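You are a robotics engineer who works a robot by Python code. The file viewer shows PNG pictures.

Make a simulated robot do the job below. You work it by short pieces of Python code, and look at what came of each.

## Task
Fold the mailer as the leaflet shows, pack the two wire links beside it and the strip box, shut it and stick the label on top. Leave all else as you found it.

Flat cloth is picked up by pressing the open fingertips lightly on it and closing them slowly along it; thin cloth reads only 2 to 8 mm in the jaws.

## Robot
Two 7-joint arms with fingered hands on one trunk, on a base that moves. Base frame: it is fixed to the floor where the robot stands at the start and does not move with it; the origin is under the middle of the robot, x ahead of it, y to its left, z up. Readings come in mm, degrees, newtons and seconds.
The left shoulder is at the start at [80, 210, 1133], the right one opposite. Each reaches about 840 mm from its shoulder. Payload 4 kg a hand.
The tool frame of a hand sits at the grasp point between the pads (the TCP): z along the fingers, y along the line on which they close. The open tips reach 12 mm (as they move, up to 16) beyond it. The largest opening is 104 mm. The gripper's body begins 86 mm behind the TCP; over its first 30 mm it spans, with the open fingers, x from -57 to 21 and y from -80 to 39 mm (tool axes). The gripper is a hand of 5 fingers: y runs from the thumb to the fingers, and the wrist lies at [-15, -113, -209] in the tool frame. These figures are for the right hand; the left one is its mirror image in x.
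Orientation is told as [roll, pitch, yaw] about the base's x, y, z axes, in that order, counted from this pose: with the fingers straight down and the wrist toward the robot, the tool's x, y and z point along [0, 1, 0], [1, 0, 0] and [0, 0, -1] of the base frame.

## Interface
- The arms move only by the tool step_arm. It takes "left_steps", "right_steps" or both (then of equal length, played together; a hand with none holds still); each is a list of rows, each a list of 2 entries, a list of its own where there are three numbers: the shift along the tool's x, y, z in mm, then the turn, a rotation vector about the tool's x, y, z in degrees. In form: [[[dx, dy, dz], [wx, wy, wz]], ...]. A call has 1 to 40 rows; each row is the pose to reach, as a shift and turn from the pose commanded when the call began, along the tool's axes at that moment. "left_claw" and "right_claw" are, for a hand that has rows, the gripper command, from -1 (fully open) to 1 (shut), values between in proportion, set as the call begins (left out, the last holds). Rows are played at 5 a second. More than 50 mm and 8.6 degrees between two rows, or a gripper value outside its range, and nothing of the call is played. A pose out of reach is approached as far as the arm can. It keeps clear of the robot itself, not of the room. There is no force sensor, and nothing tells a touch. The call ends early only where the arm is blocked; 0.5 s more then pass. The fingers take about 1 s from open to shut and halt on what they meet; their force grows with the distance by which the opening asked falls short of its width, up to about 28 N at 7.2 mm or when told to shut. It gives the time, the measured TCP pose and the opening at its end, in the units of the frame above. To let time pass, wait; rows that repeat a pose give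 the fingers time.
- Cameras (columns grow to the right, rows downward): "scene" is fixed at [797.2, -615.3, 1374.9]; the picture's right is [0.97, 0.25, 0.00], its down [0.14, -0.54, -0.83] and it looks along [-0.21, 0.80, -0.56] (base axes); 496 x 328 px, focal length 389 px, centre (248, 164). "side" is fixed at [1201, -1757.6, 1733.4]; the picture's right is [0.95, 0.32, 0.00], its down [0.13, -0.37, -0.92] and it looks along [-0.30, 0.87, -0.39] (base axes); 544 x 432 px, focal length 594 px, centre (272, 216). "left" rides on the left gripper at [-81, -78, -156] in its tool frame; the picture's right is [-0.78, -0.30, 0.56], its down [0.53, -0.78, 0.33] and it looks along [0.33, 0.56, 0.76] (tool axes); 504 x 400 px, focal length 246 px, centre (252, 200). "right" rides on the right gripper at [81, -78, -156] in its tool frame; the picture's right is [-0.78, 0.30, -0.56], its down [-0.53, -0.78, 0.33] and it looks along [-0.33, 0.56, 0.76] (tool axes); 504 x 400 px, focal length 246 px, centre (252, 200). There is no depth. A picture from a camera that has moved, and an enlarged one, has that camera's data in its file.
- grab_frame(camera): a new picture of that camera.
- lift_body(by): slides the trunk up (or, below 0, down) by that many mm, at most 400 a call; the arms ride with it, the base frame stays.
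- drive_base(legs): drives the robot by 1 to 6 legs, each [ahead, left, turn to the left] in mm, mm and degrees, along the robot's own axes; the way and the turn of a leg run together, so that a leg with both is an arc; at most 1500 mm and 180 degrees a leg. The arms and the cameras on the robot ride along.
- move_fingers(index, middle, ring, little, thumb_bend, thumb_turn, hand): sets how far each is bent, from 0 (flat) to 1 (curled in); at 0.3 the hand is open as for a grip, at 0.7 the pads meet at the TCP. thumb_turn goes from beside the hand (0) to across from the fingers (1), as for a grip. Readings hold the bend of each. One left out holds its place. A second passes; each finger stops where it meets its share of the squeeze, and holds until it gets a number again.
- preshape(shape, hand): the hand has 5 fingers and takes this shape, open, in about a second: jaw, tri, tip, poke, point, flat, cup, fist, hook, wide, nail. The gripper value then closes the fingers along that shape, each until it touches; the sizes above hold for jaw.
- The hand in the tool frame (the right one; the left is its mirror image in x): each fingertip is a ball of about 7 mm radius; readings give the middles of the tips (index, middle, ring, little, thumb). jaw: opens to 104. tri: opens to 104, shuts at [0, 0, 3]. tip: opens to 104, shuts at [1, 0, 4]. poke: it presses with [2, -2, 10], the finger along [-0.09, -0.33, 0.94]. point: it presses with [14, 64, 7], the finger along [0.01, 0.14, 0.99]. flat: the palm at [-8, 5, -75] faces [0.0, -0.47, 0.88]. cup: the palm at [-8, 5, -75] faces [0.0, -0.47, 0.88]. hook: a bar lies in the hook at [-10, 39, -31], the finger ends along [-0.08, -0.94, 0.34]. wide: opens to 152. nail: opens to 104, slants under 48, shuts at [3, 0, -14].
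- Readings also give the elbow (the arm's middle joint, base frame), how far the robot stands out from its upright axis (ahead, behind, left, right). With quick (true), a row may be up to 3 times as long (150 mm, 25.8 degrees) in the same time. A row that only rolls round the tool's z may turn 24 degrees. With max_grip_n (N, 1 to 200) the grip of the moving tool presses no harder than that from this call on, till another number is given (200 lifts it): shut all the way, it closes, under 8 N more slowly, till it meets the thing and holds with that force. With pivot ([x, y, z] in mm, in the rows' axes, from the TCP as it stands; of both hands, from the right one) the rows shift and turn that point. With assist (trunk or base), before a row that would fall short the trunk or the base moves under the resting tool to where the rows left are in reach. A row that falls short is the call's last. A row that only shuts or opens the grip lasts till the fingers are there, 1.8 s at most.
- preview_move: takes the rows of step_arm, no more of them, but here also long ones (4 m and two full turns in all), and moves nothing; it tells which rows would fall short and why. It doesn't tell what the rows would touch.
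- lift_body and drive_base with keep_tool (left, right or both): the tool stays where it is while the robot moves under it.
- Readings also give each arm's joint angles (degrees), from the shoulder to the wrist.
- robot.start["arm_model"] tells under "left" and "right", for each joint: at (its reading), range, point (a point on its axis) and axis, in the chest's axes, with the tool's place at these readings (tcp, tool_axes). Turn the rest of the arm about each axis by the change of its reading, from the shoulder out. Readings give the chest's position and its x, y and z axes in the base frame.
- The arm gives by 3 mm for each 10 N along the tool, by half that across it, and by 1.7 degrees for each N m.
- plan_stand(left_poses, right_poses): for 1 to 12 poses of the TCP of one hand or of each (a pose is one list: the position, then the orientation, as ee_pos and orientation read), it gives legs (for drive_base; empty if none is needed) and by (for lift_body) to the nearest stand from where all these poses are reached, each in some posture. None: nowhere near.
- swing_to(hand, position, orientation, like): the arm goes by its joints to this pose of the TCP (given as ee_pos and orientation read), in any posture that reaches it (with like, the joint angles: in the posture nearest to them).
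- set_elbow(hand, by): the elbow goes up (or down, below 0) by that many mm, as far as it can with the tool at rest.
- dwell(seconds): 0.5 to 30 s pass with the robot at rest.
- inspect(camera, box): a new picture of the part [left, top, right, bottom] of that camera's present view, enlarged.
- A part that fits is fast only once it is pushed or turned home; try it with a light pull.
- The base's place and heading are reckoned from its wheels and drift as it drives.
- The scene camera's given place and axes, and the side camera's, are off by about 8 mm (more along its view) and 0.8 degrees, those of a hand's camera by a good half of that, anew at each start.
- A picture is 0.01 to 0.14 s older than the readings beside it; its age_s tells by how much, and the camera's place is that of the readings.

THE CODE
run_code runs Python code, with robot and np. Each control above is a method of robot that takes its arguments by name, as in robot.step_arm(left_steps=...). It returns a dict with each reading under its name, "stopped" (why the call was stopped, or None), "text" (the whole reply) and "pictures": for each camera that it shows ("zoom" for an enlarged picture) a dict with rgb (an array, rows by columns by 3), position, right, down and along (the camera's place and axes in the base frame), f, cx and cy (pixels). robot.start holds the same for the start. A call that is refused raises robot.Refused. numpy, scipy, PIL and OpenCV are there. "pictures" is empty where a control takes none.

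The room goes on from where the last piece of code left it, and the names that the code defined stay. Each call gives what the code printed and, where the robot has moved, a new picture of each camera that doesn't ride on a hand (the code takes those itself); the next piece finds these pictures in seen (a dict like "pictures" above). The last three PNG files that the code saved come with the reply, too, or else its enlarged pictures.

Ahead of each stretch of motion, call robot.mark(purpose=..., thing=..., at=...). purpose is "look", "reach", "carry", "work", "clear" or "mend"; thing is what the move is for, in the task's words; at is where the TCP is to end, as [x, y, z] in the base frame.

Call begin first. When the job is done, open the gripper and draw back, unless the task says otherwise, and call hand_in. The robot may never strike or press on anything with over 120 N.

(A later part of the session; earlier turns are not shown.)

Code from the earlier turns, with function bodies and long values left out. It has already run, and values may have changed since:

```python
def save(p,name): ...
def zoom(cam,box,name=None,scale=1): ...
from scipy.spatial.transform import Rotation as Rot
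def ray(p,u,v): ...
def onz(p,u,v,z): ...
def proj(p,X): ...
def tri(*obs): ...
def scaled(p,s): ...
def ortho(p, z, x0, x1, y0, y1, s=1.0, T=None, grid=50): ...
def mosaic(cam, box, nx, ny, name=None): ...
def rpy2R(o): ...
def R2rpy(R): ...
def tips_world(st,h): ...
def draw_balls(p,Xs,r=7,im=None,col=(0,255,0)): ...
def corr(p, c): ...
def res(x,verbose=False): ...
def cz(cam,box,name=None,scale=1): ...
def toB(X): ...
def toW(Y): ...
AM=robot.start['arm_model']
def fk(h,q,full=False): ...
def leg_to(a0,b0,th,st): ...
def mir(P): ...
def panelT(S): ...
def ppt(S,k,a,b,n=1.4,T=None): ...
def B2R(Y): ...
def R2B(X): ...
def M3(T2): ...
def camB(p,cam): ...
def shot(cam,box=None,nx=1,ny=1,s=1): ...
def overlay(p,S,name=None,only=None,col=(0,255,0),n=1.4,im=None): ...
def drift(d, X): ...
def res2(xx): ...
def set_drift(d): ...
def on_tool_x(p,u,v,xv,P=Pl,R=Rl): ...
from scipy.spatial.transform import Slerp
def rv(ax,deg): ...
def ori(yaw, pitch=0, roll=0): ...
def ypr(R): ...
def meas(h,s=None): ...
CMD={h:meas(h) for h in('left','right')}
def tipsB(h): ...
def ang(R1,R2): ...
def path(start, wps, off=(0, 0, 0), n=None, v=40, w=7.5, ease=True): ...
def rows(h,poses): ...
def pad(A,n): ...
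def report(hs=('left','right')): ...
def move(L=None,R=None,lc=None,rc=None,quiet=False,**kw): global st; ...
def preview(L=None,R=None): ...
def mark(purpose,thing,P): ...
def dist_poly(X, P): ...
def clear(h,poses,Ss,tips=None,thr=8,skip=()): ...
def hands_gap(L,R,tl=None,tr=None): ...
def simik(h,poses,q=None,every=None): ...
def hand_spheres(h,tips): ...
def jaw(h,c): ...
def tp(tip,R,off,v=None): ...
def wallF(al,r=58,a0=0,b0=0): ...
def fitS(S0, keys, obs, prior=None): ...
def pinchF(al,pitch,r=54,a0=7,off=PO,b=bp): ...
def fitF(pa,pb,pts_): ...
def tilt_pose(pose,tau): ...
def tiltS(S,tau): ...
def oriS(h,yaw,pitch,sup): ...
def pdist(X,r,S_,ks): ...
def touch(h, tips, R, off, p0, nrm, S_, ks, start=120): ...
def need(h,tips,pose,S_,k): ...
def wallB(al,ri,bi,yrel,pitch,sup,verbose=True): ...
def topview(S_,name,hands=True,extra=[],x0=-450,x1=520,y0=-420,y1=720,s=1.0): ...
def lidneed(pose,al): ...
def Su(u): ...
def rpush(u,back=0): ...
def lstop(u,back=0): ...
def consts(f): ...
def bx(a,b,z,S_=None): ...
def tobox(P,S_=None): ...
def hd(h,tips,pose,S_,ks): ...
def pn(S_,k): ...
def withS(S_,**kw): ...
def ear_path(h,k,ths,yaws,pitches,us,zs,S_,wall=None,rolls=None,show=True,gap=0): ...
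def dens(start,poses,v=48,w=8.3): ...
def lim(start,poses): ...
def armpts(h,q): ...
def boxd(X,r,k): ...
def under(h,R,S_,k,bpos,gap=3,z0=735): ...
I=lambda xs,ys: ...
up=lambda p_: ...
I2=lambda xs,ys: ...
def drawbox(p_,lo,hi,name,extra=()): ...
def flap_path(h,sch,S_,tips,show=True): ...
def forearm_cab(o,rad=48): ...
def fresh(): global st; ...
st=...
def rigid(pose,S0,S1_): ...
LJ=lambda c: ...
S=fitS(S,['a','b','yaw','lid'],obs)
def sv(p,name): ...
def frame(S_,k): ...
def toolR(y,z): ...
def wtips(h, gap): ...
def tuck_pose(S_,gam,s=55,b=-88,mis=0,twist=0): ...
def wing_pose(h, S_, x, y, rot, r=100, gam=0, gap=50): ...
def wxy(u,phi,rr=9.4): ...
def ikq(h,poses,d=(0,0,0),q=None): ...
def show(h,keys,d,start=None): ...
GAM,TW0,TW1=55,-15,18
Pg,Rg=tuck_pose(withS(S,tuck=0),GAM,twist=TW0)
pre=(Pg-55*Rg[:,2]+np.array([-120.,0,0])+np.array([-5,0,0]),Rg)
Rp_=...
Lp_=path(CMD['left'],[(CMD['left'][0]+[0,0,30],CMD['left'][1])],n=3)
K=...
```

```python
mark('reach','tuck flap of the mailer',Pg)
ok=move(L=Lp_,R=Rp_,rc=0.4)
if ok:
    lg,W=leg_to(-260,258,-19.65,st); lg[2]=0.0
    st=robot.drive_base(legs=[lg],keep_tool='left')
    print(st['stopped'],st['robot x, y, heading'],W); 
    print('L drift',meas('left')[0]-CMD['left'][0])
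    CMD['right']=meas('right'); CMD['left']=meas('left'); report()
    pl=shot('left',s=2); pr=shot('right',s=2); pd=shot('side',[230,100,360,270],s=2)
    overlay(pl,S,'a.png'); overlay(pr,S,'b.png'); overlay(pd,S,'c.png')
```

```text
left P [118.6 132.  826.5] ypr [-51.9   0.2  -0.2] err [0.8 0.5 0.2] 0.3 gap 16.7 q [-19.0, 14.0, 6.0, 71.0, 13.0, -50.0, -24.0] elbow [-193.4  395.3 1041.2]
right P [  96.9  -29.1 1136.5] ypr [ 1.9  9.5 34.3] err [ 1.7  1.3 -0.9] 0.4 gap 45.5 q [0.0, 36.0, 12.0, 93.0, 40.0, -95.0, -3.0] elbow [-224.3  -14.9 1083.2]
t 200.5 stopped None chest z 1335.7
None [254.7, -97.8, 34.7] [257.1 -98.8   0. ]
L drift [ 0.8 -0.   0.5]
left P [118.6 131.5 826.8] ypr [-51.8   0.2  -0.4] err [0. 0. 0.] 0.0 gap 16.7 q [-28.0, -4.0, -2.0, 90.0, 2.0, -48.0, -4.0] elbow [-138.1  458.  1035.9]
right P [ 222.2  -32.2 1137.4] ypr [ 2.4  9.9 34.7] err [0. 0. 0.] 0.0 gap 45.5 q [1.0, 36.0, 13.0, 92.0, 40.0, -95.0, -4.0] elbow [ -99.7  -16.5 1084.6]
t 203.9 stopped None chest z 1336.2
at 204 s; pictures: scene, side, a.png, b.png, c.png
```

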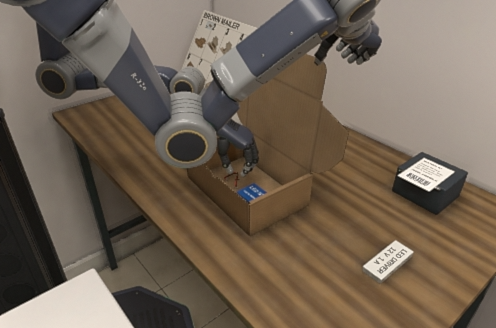

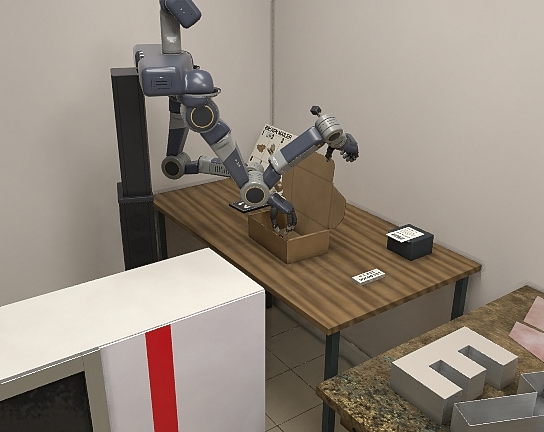

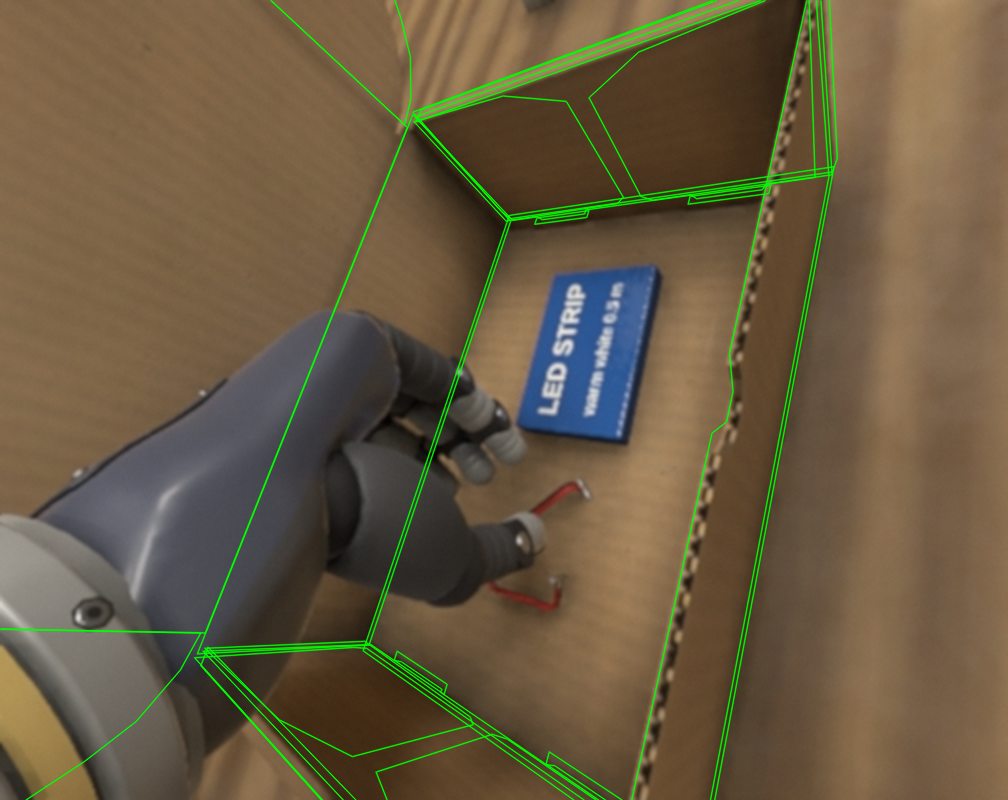

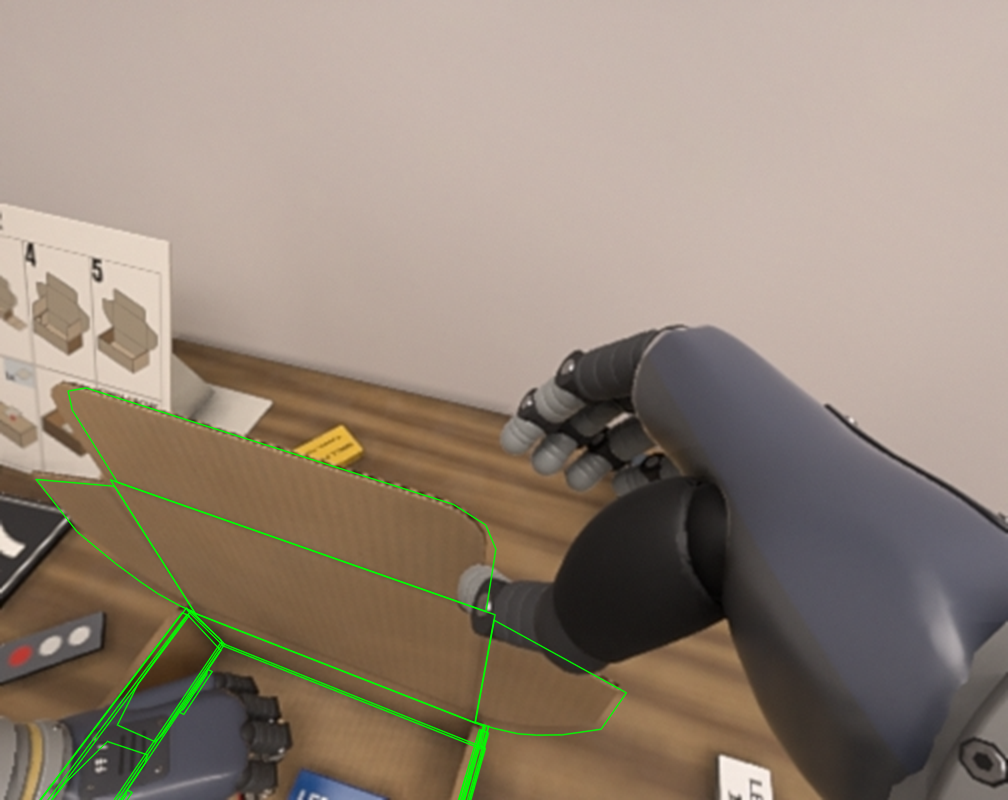

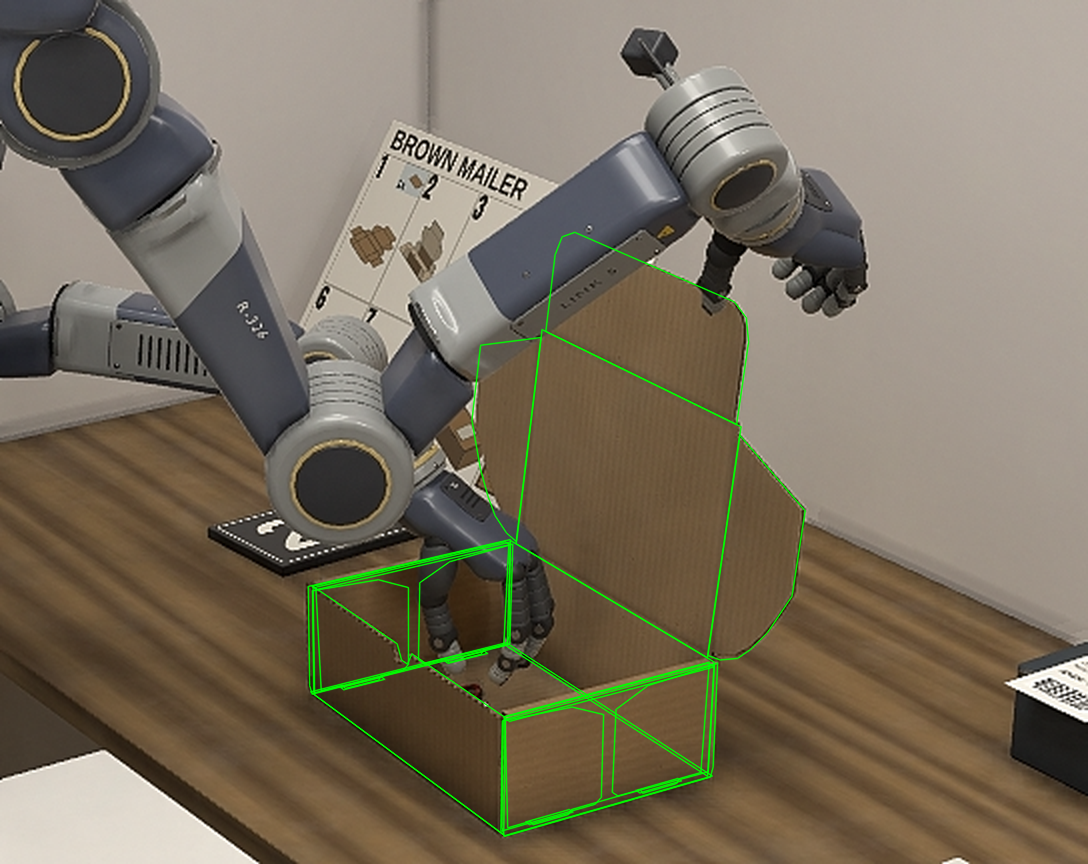

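```python
Sr=withS(S,a=120.2,b=100.5)
Rpin=ori(-13)
Lp=path(CMD['left'],[(bx(-1,27,818,Sr),ori(-22)),(bx(-2,25,803,Sr),Rpin,12),(bx(-2,25,793,Sr),Rpin,8),(bx(-2,25,783.5,Sr),Rpin,5)],w=7.5)
Pg,Rg=tuck_pose(withS(Sr,tuck=0),GAM,twist=TW0)
Rp_=path(CMD['right'],[(Pg-30*Rg[:,2],Rg,8),(Pg,Rg,8)],n=len(Lp))
print(len(Lp))
clear('left',Lp[:-2],Sr,tips=wtips('left',88),thr=20,skip=('base','table'))
clear('right',Rp_,Sr,thr=20)
print([np.round(tobox(Lp[-1][0]+Lp[-1][1]@t,Sr)).tolist() for t in wtips('left',88)])
Tp=[tuck_pose(withS(Sr,tuck=t),GAM,twist=TW0+(TW1-TW0)*t/108) for t in np.linspace(0,108,13)]
clear('right',Tp,[withS(Sr,tuck=t) for t in np.linspace(0,108,13)],tips=wtips('right',3),thr=20,skip=('tuck',))
hands_gap([Lp[-1]]*13,Tp,wtips('left',88),wtips('right',3))
```

```text
9
left near: {'B': (12.1, 'little_tip', 1), 'lid': (19.4, 'ring', 2)}
right near: {'tuck': (15.2, 'index_tip', 4)}
[[48.0, 11.0, 780.0], [50.0, 27.0, 780.0], [54.0, 44.0, 783.0], [58.0, 59.0, 796.0], [-53.0, 34.0, 781.0]]
right near: {}
hands (40.2, 'cam', 'cam', 12)
at 204 s; pictures: none, as the robot has not moved
```

```python
Lp=path(CMD['left'],[(bx(-1,32,818,Sr),ori(-22)),(bx(-1,32,803,Sr),Rpin,12),(bx(-1,32,793,Sr),Rpin,8),(bx(-1,32,783.5,Sr),Rpin,5)],w=7.5)
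Rp_=path(CMD['right'],[(Pg-30*Rg[:,2],Rg,8),(Pg,Rg,8)],n=len(Lp))
ok=move(L=Lp,R=Rp_,lc=-0.16,max_grip_n=200)
pl=shot('left',s=2); pr=shot('right',s=2); pd=shot('side',[230,100,360,270],s=2)
sv(pl,'a.png'); overlay(pr,Sr,'b.png',only=['tuck','lid']); overlay(pd,S,'c.png',only=['tuck','lid','F','oR'])
```

```text
left P [123.2 131.8 794.1] ypr [-12.6   1.4  -0.1] err [ 2.  -0.7 10.6] 1.4 gap 88.4 q [-33.0, 1.0, -12.0, 78.0, -35.0, -59.0, 65.0] elbow [-116.   442.3 1037.4]
right P [ 228.     4.6 1092.9] ypr [ 2.3  9.9 34.7] err [-1.   0.7  0.1] 0.2 gap 45.5 q [-4.0, 30.0, 11.0, 92.0, 39.0, -86.0, -4.0] elbow [-129.4    2.8 1066.3]
t 206.8 stopped None chest z 1336.1
at 207 s; pictures: scene, side, a.png, b.png, c.png
```

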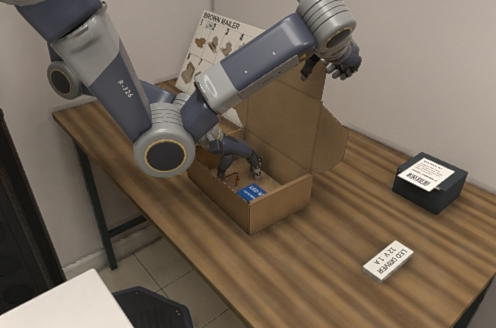

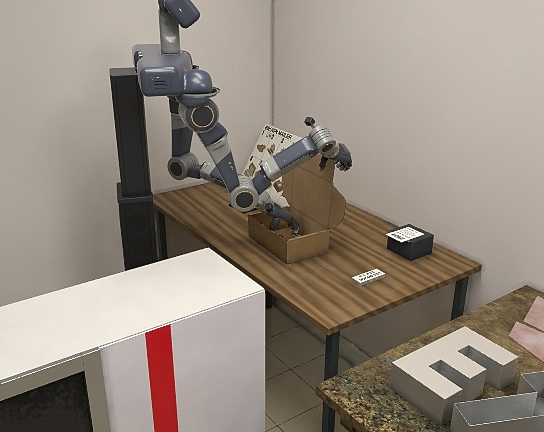

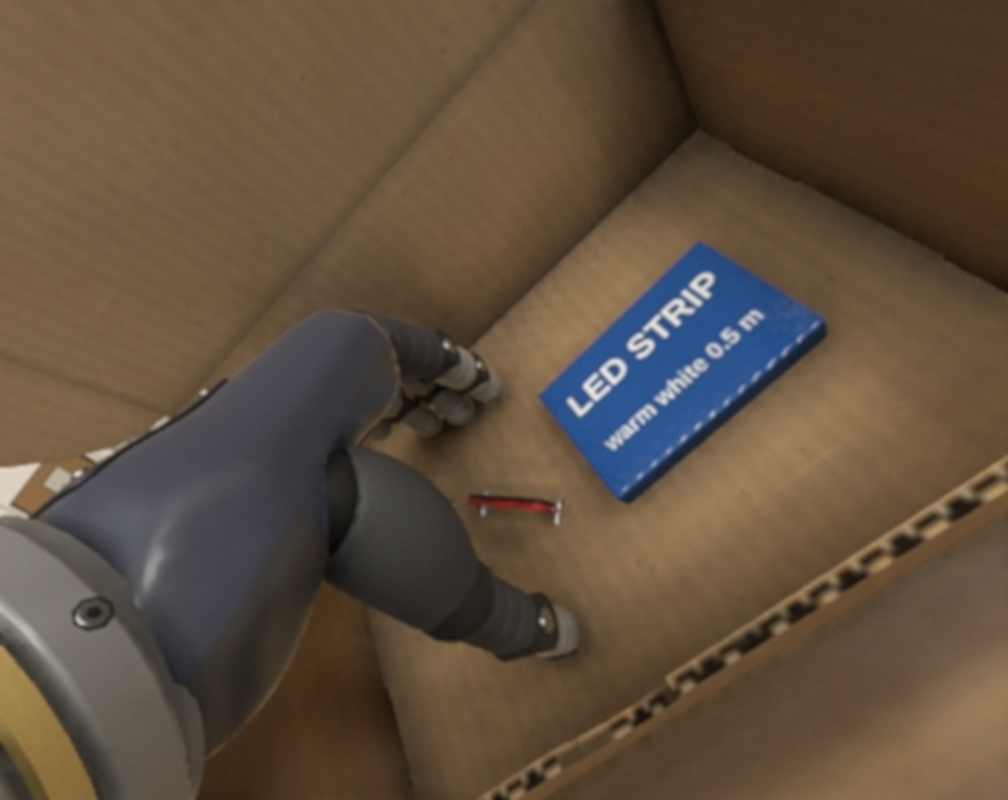

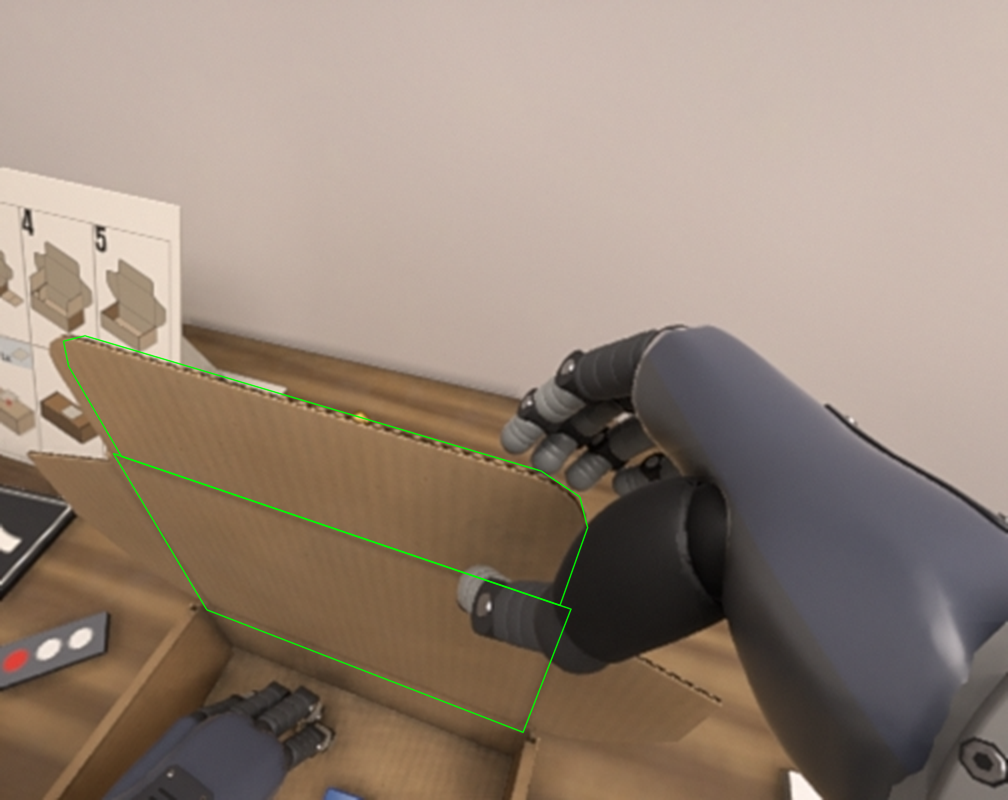

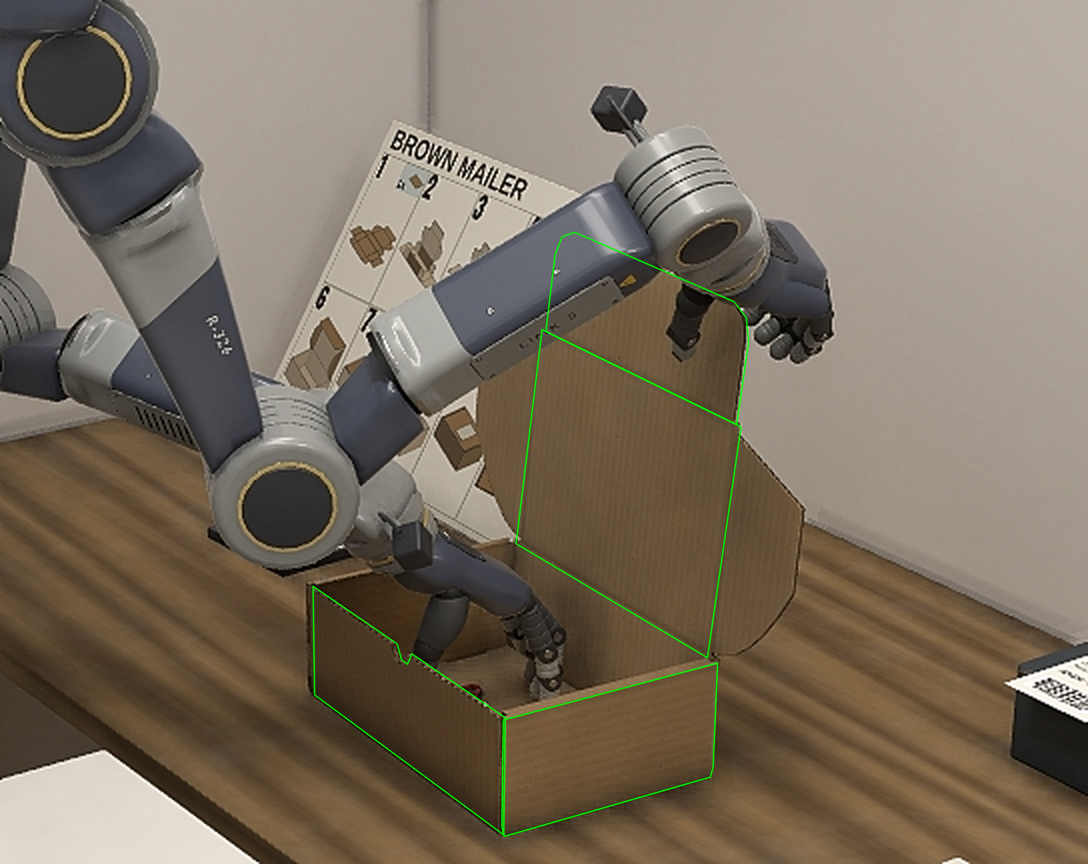

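```python
Sr=withS(Sr,lid=-5.4)
def TP(t,S_=None): return tuck_pose(withS(S_ or Sr,tuck=t),GAM,twist=TW0+(TW1-TW0)*t/108)
mark('work','tuck flap of the mailer',TP(108)[0])
move(L=[CMD['left']],R=[TP(0)],rc=1,quiet=True)
print(st['right_finger_gap'],st['right_fingertips'])
move(L=[CMD['left']],R=[TP(t) for t in (6,14,23,34,45)])
pr=shot('right',s=2); pd=shot('side',[260,130,360,250],s=2); ps=shot('scene',[220,20,380,190],s=2.2)
overlay(pr,withS(Sr,tuck=45),'a.png',only=['tuck','lid']); overlay(pd,withS(S,tuck=45),'b.png',only=['tuck','lid','F','oR']); overlay(ps,withS(S,tuck=45),'c.png',only=['tuck','lid','oR'])
```

```text
13.7 [[6.1, 13.3, 3.9], [-11.8, 11.5, 4.4], [-28.1, 8.6, 0.9], [-43.3, 15.2, -11.6], [0.9, -15.6, 2.1]]
left P [120.7 129.2 795. ] ypr [-13.    0.6  -0.5] err [-0.4 -3.3 11.5] 0.8 gap 88.9 q [-32.0, 1.0, -12.0, 78.0, -33.0, -59.0, 64.0] elbow [-115.4  443.3 1038.5]
right P [ 180.9    5.8 1086.2] ypr [21.  46.1 26.1] err [-4.5 -0.8  5.4] 0.5 gap 0.0 q [-4.0, 4.0, 17.0, 102.0, 72.0, -61.0, -42.0] elbow [-253.9   41.1 1033.6]
t 209.8 stopped None chest z 1336.4
at 210 s; pictures: scene, side, a.png, b.png, c.png
```

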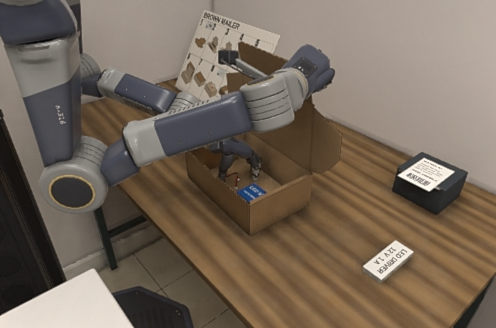

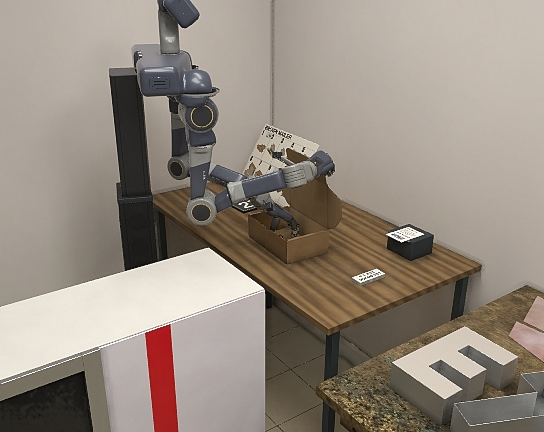

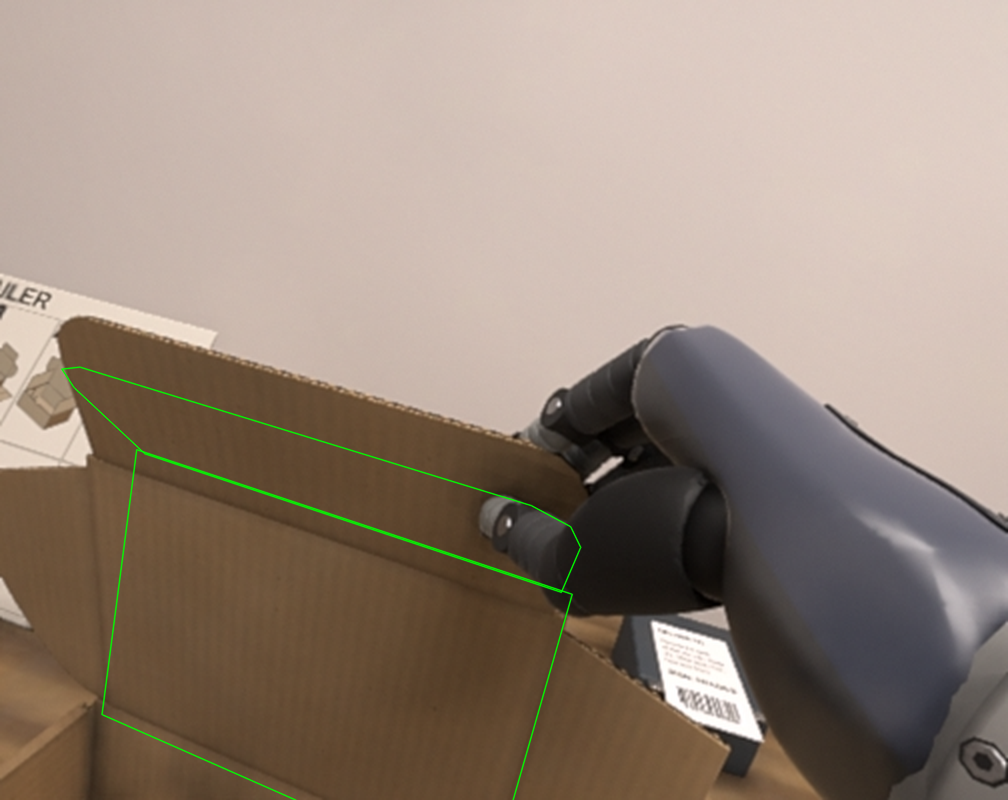

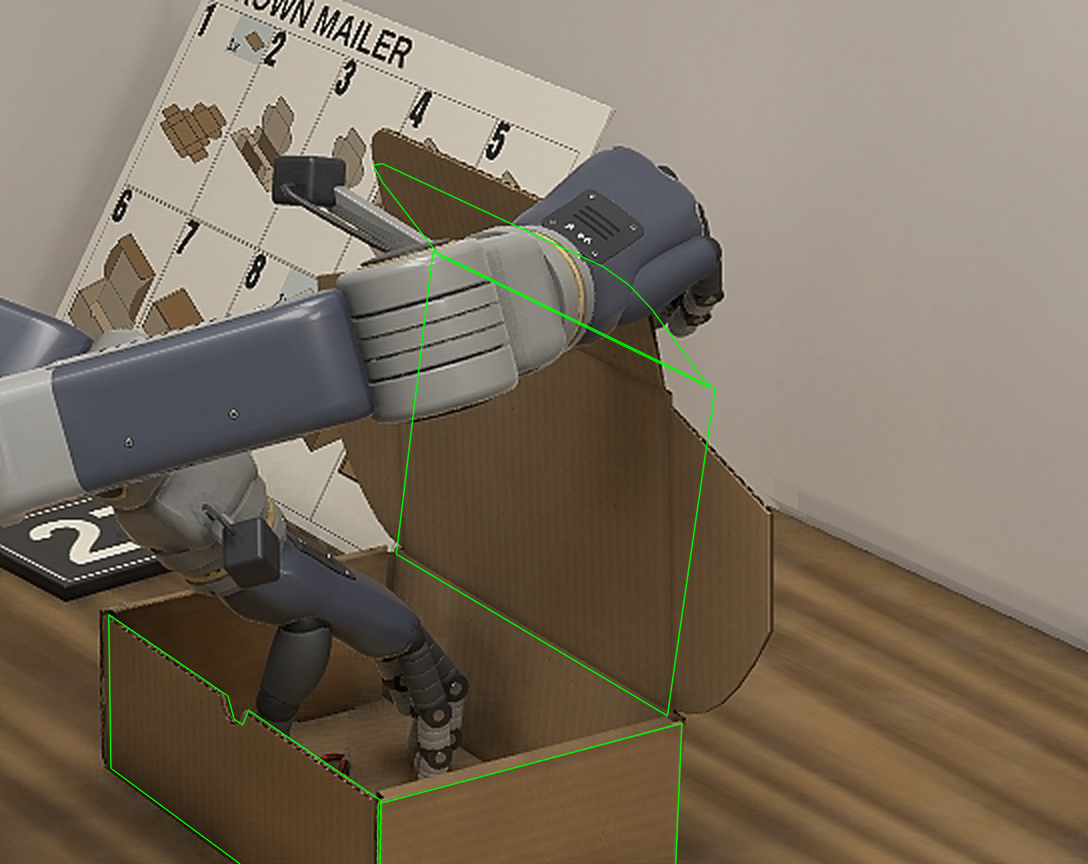

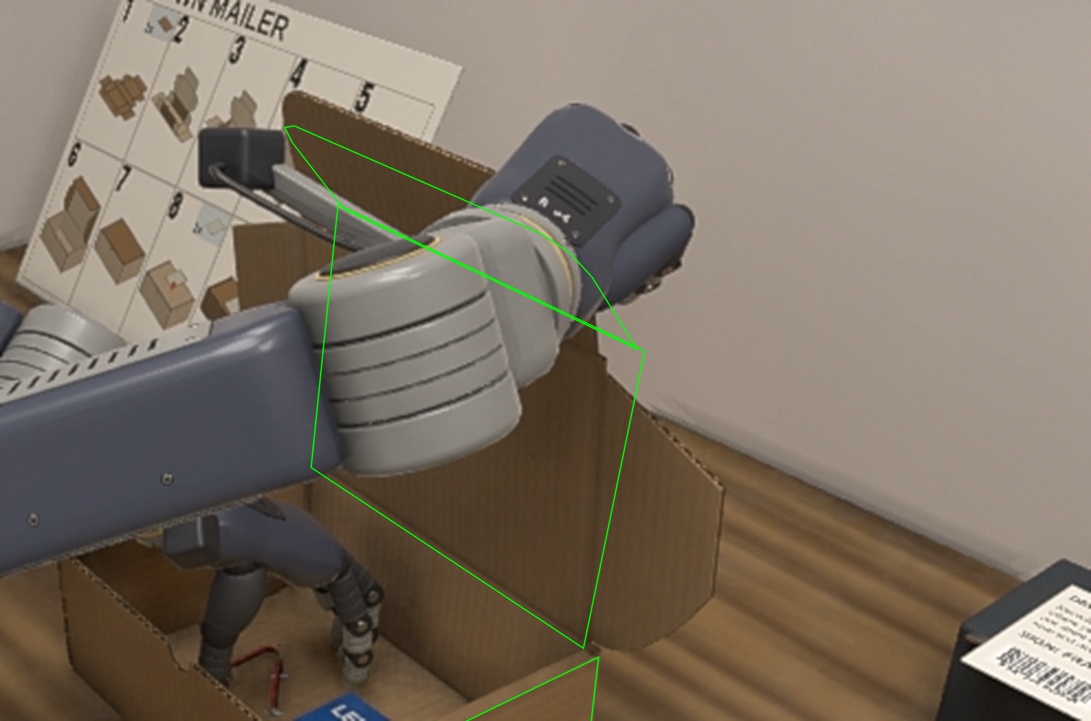

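```python
obs=[(pd,'lid',342,-122,671,393),(pd,'wR',308,-200,772,510),(ps,'lid',342,-122,606,358),(ps,'wR',308,-200,724,486),(pd,'tuck',418,106,378,133),(ps,'tuck',418,106,288,95),(pr,'tuck',418,106,66,322),(pr,'lid',342,122,88,456)]
S1=fitS(withS(S,tuck=10,lid=5),['lid','tuck','B'],obs,prior={'B':(89,0.5)})
P,R=meas('right');T=tipsB('right');Tk=panelT(withS(Sr,lid=S1['lid'],tuck=S1['tuck']))['tuck']
print(np.round((T-Tk[1])@Tk[0]-[342,0,0],1)); print(st['right_fingertips'],st['right_bend'])
overlay(pr,withS(Sr,lid=S1['lid'],tuck=S1['tuck']),'a.png',only=['tuck','lid'])
z=shot('right',[220,190,350,320],s=1.6); sv(z,'b.png')
z=shot('side',[300,145,345,185],s=1.6); sv(z,'c.png')
```

```text
{'a': 119.7, 'b': 97.3, 'yaw': -3.5, 'F': 90, 'B': 89.2, 'lid': 2.7, 'wL': 0, 'eBL': 89.6, 'eFL': 90.0, 'eBR': 90, 'eFR': 90, 'oR': 90, 'sR': 90, 'iR': 90, 'oL': 90, 'sL': 90, 'iL': 90, 'dz': 0, 'roll': 0, 'tuck': 13.5} res [3.4, 5.0, 5.2, 5.7, 2.1, 2.8, 16.8, 12.4]
[[  55.   -83.3   -3.8]
 [  45.8  -98.    -4.3]
 [  38.7 -112.8   -4.1]
 [  38.8 -133.    -4.8]
 [  49.1  -88.2    7.1]]
[[6.0, 7.5, 4.5], [-10.9, 4.1, 3.0], [-26.7, 0.9, -0.3], [-43.2, 1.6, -11.8], [1.6, -4.8, 2.3]] [0.69, 0.71, 0.71, 0.72, 0.7, 1.0]
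at 210 s; pictures: a.png, b.png, c.png
```

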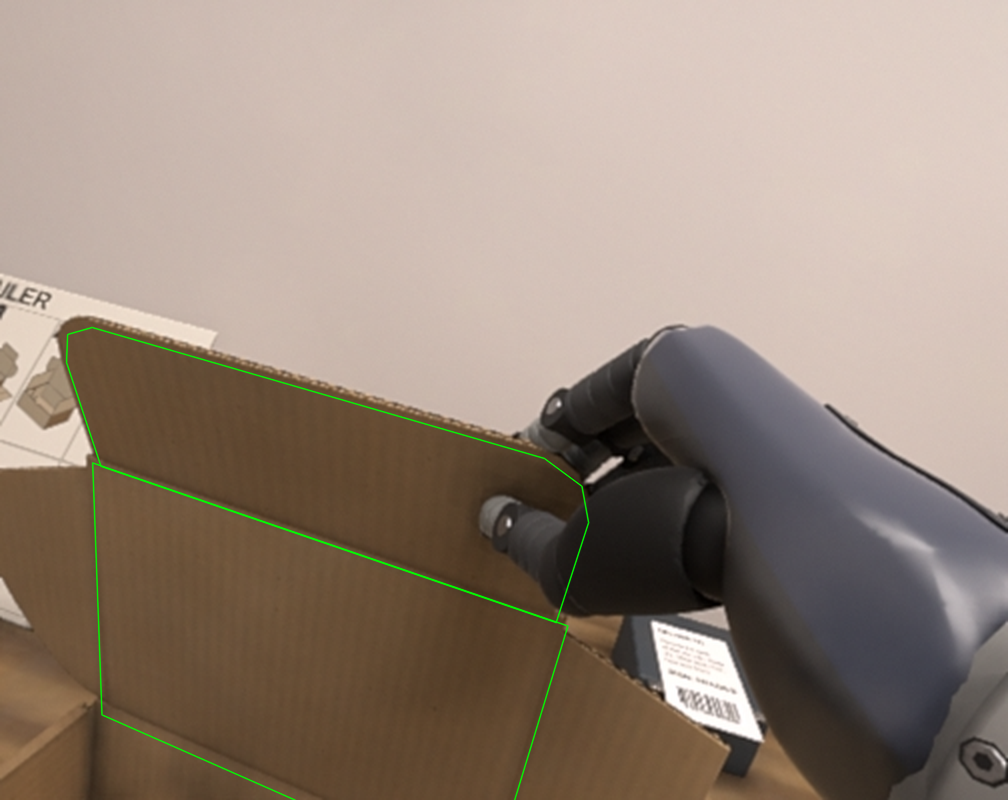

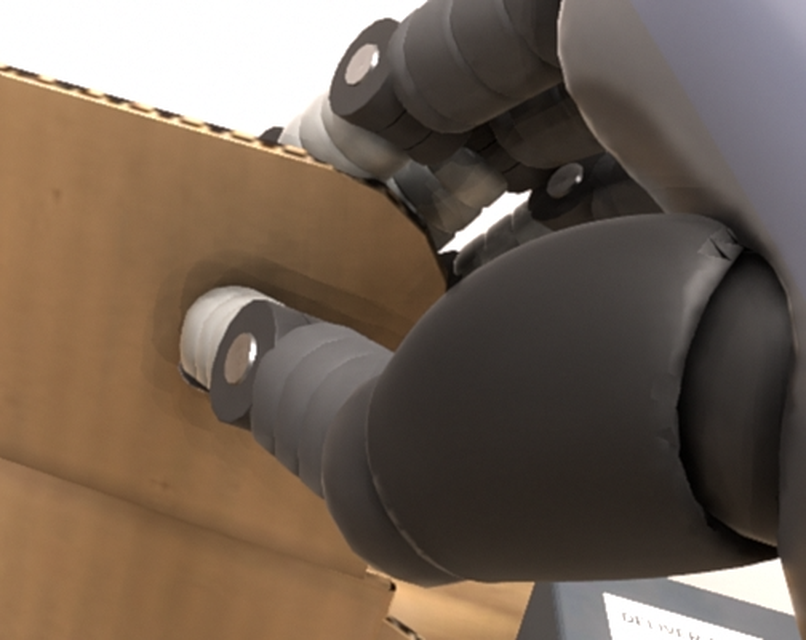

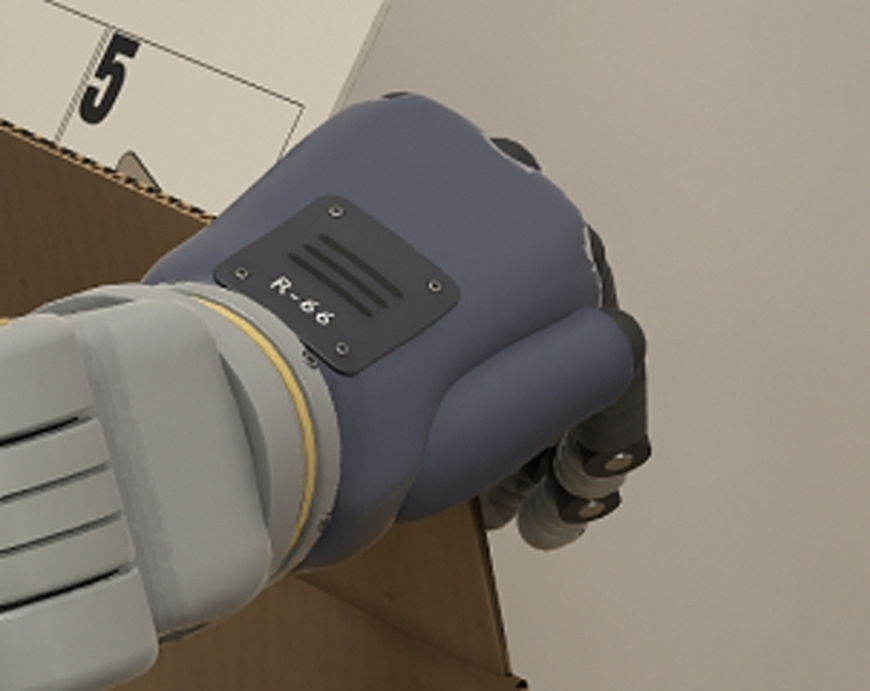

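```python
Sc=withS(Sr,lid=2.3,tuck=13.5)
cre=ppt(Sc,'lid',342,0,0); eb=frame(Sc,'lid')[1]
def about(pose,c,ax,deg):
    Q=rv(ax,deg);return (c+Q@(pose[0]-c),Q@pose[1])
base=CMD['right']
Rp_=[about(base,cre,eb,-d) for d in (7,14,21,28,35)]
o=simik('right',Rp_,every=2); hands_gap([CMD['left']]*5,Rp_)
clear('right',Rp_,Sc,thr=15,skip=('tuck',))
move(L=[CMD['left']],R=Rp_)
pr=shot('right',s=2); pd=shot('side',[260,130,360,250],s=2); ps=shot('scene',[220,20,380,190],s=2.2)
overlay(pr,withS(Sc,tuck=48),'a.png',only=['tuck','lid']); overlay(pd,withS(S,lid=2.3,tuck=48),'b.png',only=['tuck','lid','F','oR']); overlay(ps,withS(S,lid=2.3,tuck=48),'c.png',only=['tuck','lid','oR'])
```

```text
right 0 q [-4.0, 1.0, 17.0, 98.0, 83.0, -57.0, -55.0] elb [-269.3   45.5 1036.4] wr [ -23.9 -113.1 1107.3] e 0.0
right 2 q [-4.0, -2.0, 17.0, 91.0, 105.0, -58.0, -82.0] elb [-286.8   50.5 1037.6] wr [ -34.6 -112.5 1053.2] e 0.0
right 4 q [-4.0, -1.0, 17.0, 80.0, 122.0, -68.0, -105.0] elb [-282.2   49.2 1037.2] wr [ -31.8 -112.6  998.1] e 0.0
hands (82.3, 'cam', 'cam', 4)
right near: {}
left P [123.3 130.2 795.1] ypr [-13.    0.7  -0.5] err [ 2.2 -2.3 11.6] 0.9 gap 87.1 q [-32.0, 2.0, -12.0, 78.0, -33.0, -58.0, 64.0] elbow [-115.4  443.3 1038.5]
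right P [ 159.     7.3 1069. ] ypr [30.7 77.9  8.4] err [-3.8 -0.7  3.9] 0.5 gap 0.0 q [-3.0, -2.0, 16.0, 81.0, 123.0, -68.0, -105.0] elbow [-284.6   49.7 1039.1]
t 211.4 stopped None chest z 1336.2
at 211 s; pictures: scene, side, a.png, b.png, c.png
```

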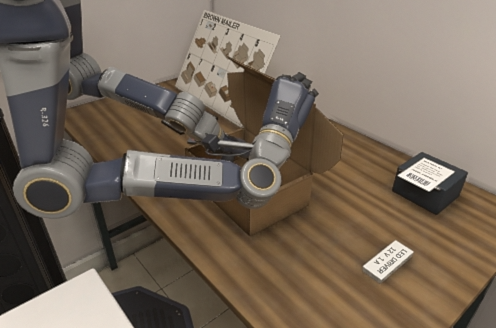

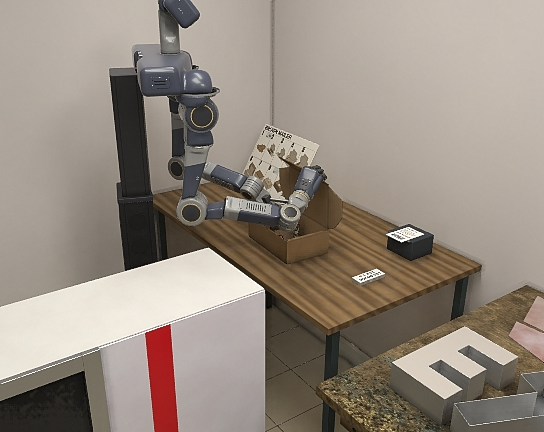

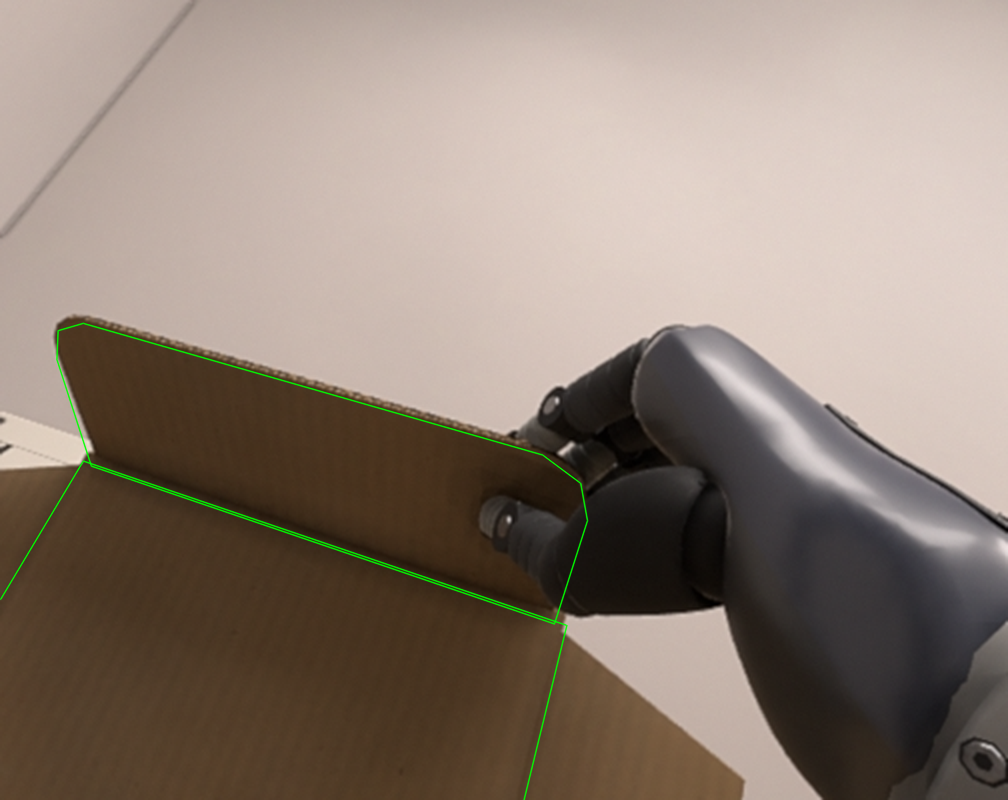

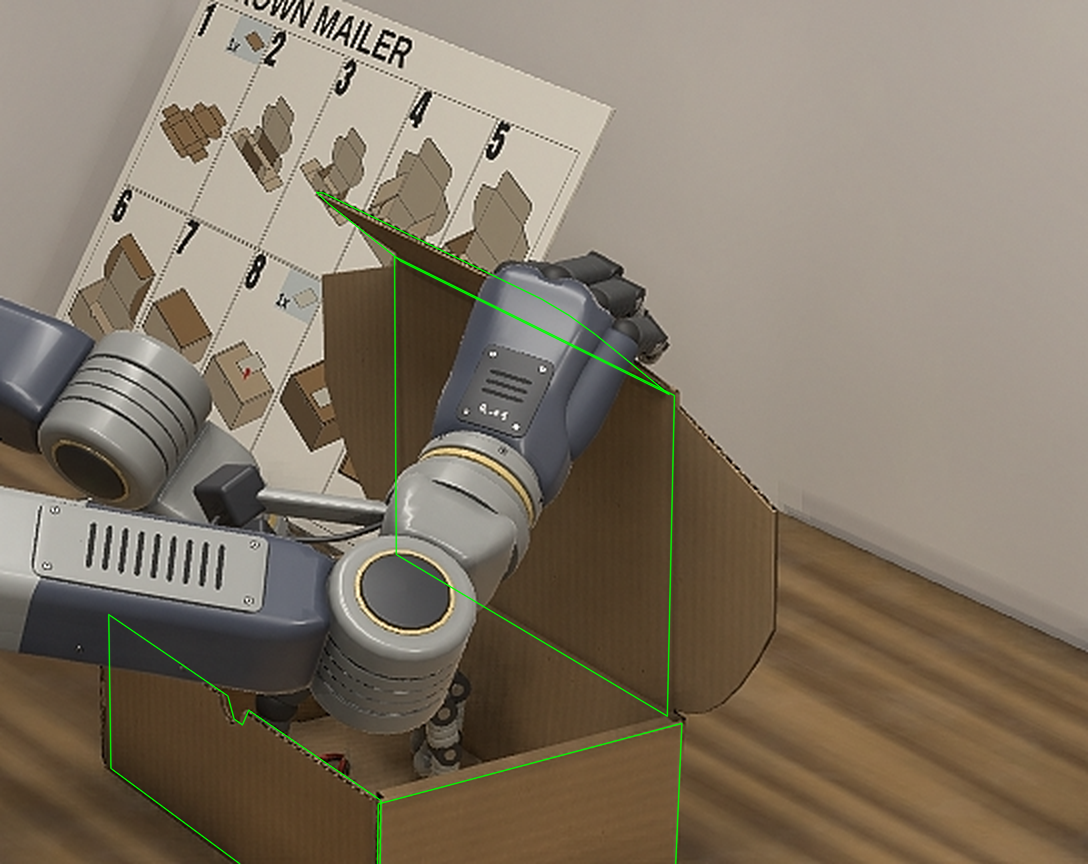

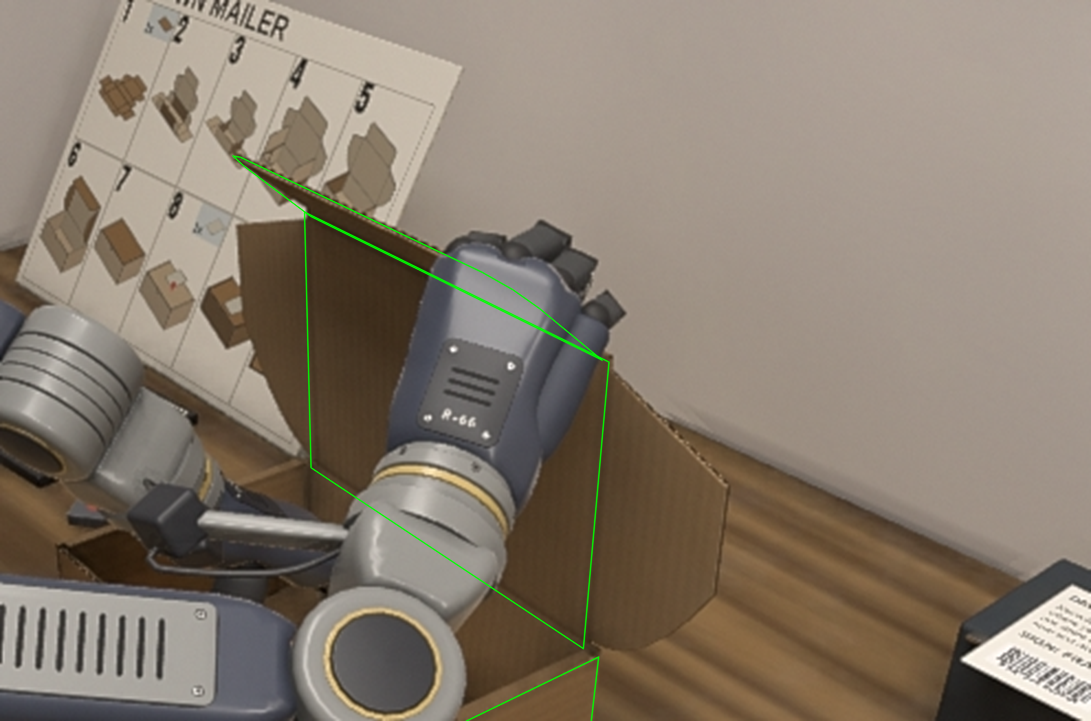

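```python
def carry(pose,S0,S1,k):
    R0_,t0=panelT(S0)[k];R1,t1=panelT(S1)[k];Q=R1@R0_.T
    return (t1+Q@(pose[0]-t0),Q@pose[1])
Sa=withS(Sr,lid=1.8,tuck=48.5); m0=meas('right')
us=np.linspace(0,1,5)[1:]
S3=[withS(Sr,lid=1.8-9*u,tuck=48.5+30*u) for u in us]
R3=[carry(m0,Sa,s_,'tuck') for s_ in S3]
R3=[(p+(CMD['right'][0]-m0[0])*(1-u)*0.8,r) for (p,r),u in zip(R3,us)]
Rf=R3[-1][1]; t14=wtips('right',14)
Tk=panelT(Sa)['tuck']; tipf=(tipsB('right')[0]-Tk[1])@Tk[0]; print(tipf-[342,0,0])
S4=[withS(Sr,lid=-7.2,tuck=t) for t in (88,98,107)]
R4=[]
for s_ in S4:
    pz_,nm_,c_=touch('right',t14[[0,1,2,3,0]]*[1,1,1]+np.array([[0,0,0]]*4+[[0,0,0]]),Rf,t14[0],ppt(s_,'tuck',tipf[0],tipf[1],0),-frame(s_,'tuck')[2],s_,['tuck']) if False else (None,None,None)
    nm,C,r=hand_spheres('right',t14);sel=np.array([n.split('_')[0] in('index','middle','ring','little') for n in nm])
    P=ppt(s_,'tuck',tipf[0],tipf[1],0)-Rf@t14[0];nr=-frame(s_,'tuck')[2];d=40
    for it in range(60):
        e=pdist(P+nr*d+C[sel]@Rf.T,r[sel],s_,['tuck'])
        if e<0.05:break
        d-=e
    R4.append((P+nr*d,Rf)); print(s_['tuck'],round(d,1),'thumb clr',round(pdist(P+nr*d+C[~sel]@Rf.T,r[~sel],s_,['tuck','lid','wR']),1))
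A=R3+R4
for p,r in A: print(np.round(tobox(p,Sr),1),np.round(ypr(r)))
o=simik('right',A,every=2); hands_gap([CMD['left']]*len(A),A,None,t14)
clear('right',A,S3+S4,tips=t14,thr=25,skip=('tuck',))
```

```text
[ 57.1 -82.4  -3.7]
88 8.5 thumb clr 10.0
98 8.4 thumb clr 11.6
107 9.2 thumb clr 11.5
[  50.4  -90.1 1062.7] [31. 82.  5.]
[  53.9  -90.3 1059.1] [31. 87.  2.]
[  57.7  -90.5 1054.9] [32. 91. -1.]
[  61.9  -90.7 1050.4] [31. 95. -4.]
[  59.4  -89.3 1039.3] [31. 95. -4.]
[  57.   -89.3 1029.5] [31. 95. -4.]
[  56.2  -89.3 1021.2] [31. 95. -4.]
right 0 q [-3.0, 1.0, 15.0, 74.0, 127.0, -73.0, -112.0] elb [-271.    43.9 1036.3] wr [ -21.8 -113.7  977.4] e 0.0
right 2 q [-3.0, 7.0, 15.0, 60.0, 133.0, -85.0, -125.0] elb [-237.8   33.7 1036.6] wr [   3.9 -115.7  938.4] e 0.0
right 4 q [-2.0, 12.0, 16.0, 48.0, 133.0, -94.0, -132.0] elb [-213.9   25.9 1039.4] wr [  17.  -115.3  908.6] e 0.0
right 6 q [-1.0, 14.0, 16.0, 43.0, 132.0, -97.0, -135.0] elb [-207.1   22.8 1040.7] wr [  13.9 -115.1  890.5] e 0.0
hands (36.8, 'cam', 'cam', 3)
right near: {}
at 211 s; pictures: none, as the robot has not moved
```

```python
ok=move(L=[CMD['left']],R=R3,quiet=True)
if ok: ok=move(L=[CMD['left']],R=R4,rc=0.82)
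pr=shot('right',s=2); pd=shot('side',[260,130,360,250],s=2); ps=shot('scene',[220,20,380,190],s=2.2)
Sx=withS(S,lid=-7.2,tuck=107)
overlay(pr,withS(Sr,lid=-7.2,tuck=107),'a.png',only=['tuck','lid']); overlay(pd,Sx,'b.png',only=['tuck','lid','F','oR']); overlay(ps,Sx,'c.png',only=['tuck','lid','oR'])
```

```text
left P [123.6 130.  795. ] ypr [-13.    0.7  -0.3] err [ 2.4 -2.5 11.5] 0.8 gap 87.1 q [-32.0, 2.0, -12.0, 78.0, -33.0, -59.0, 64.0] elbow [-115.4  443.3 1038.5]
right P [ 170.4    7.1 1020.7] ypr [30.9 95.4 -3.8] err [-0.5 -0.8 -0.5] 0.6 gap 15.0 q [-1.0, 13.0, 16.0, 44.0, 133.0, -97.0, -135.0] elbow [-208.7   23.  1042.1]
t 213.8 stopped None chest z 1337.7
at 214 s; pictures: scene, side, a.png, b.png, c.png
```

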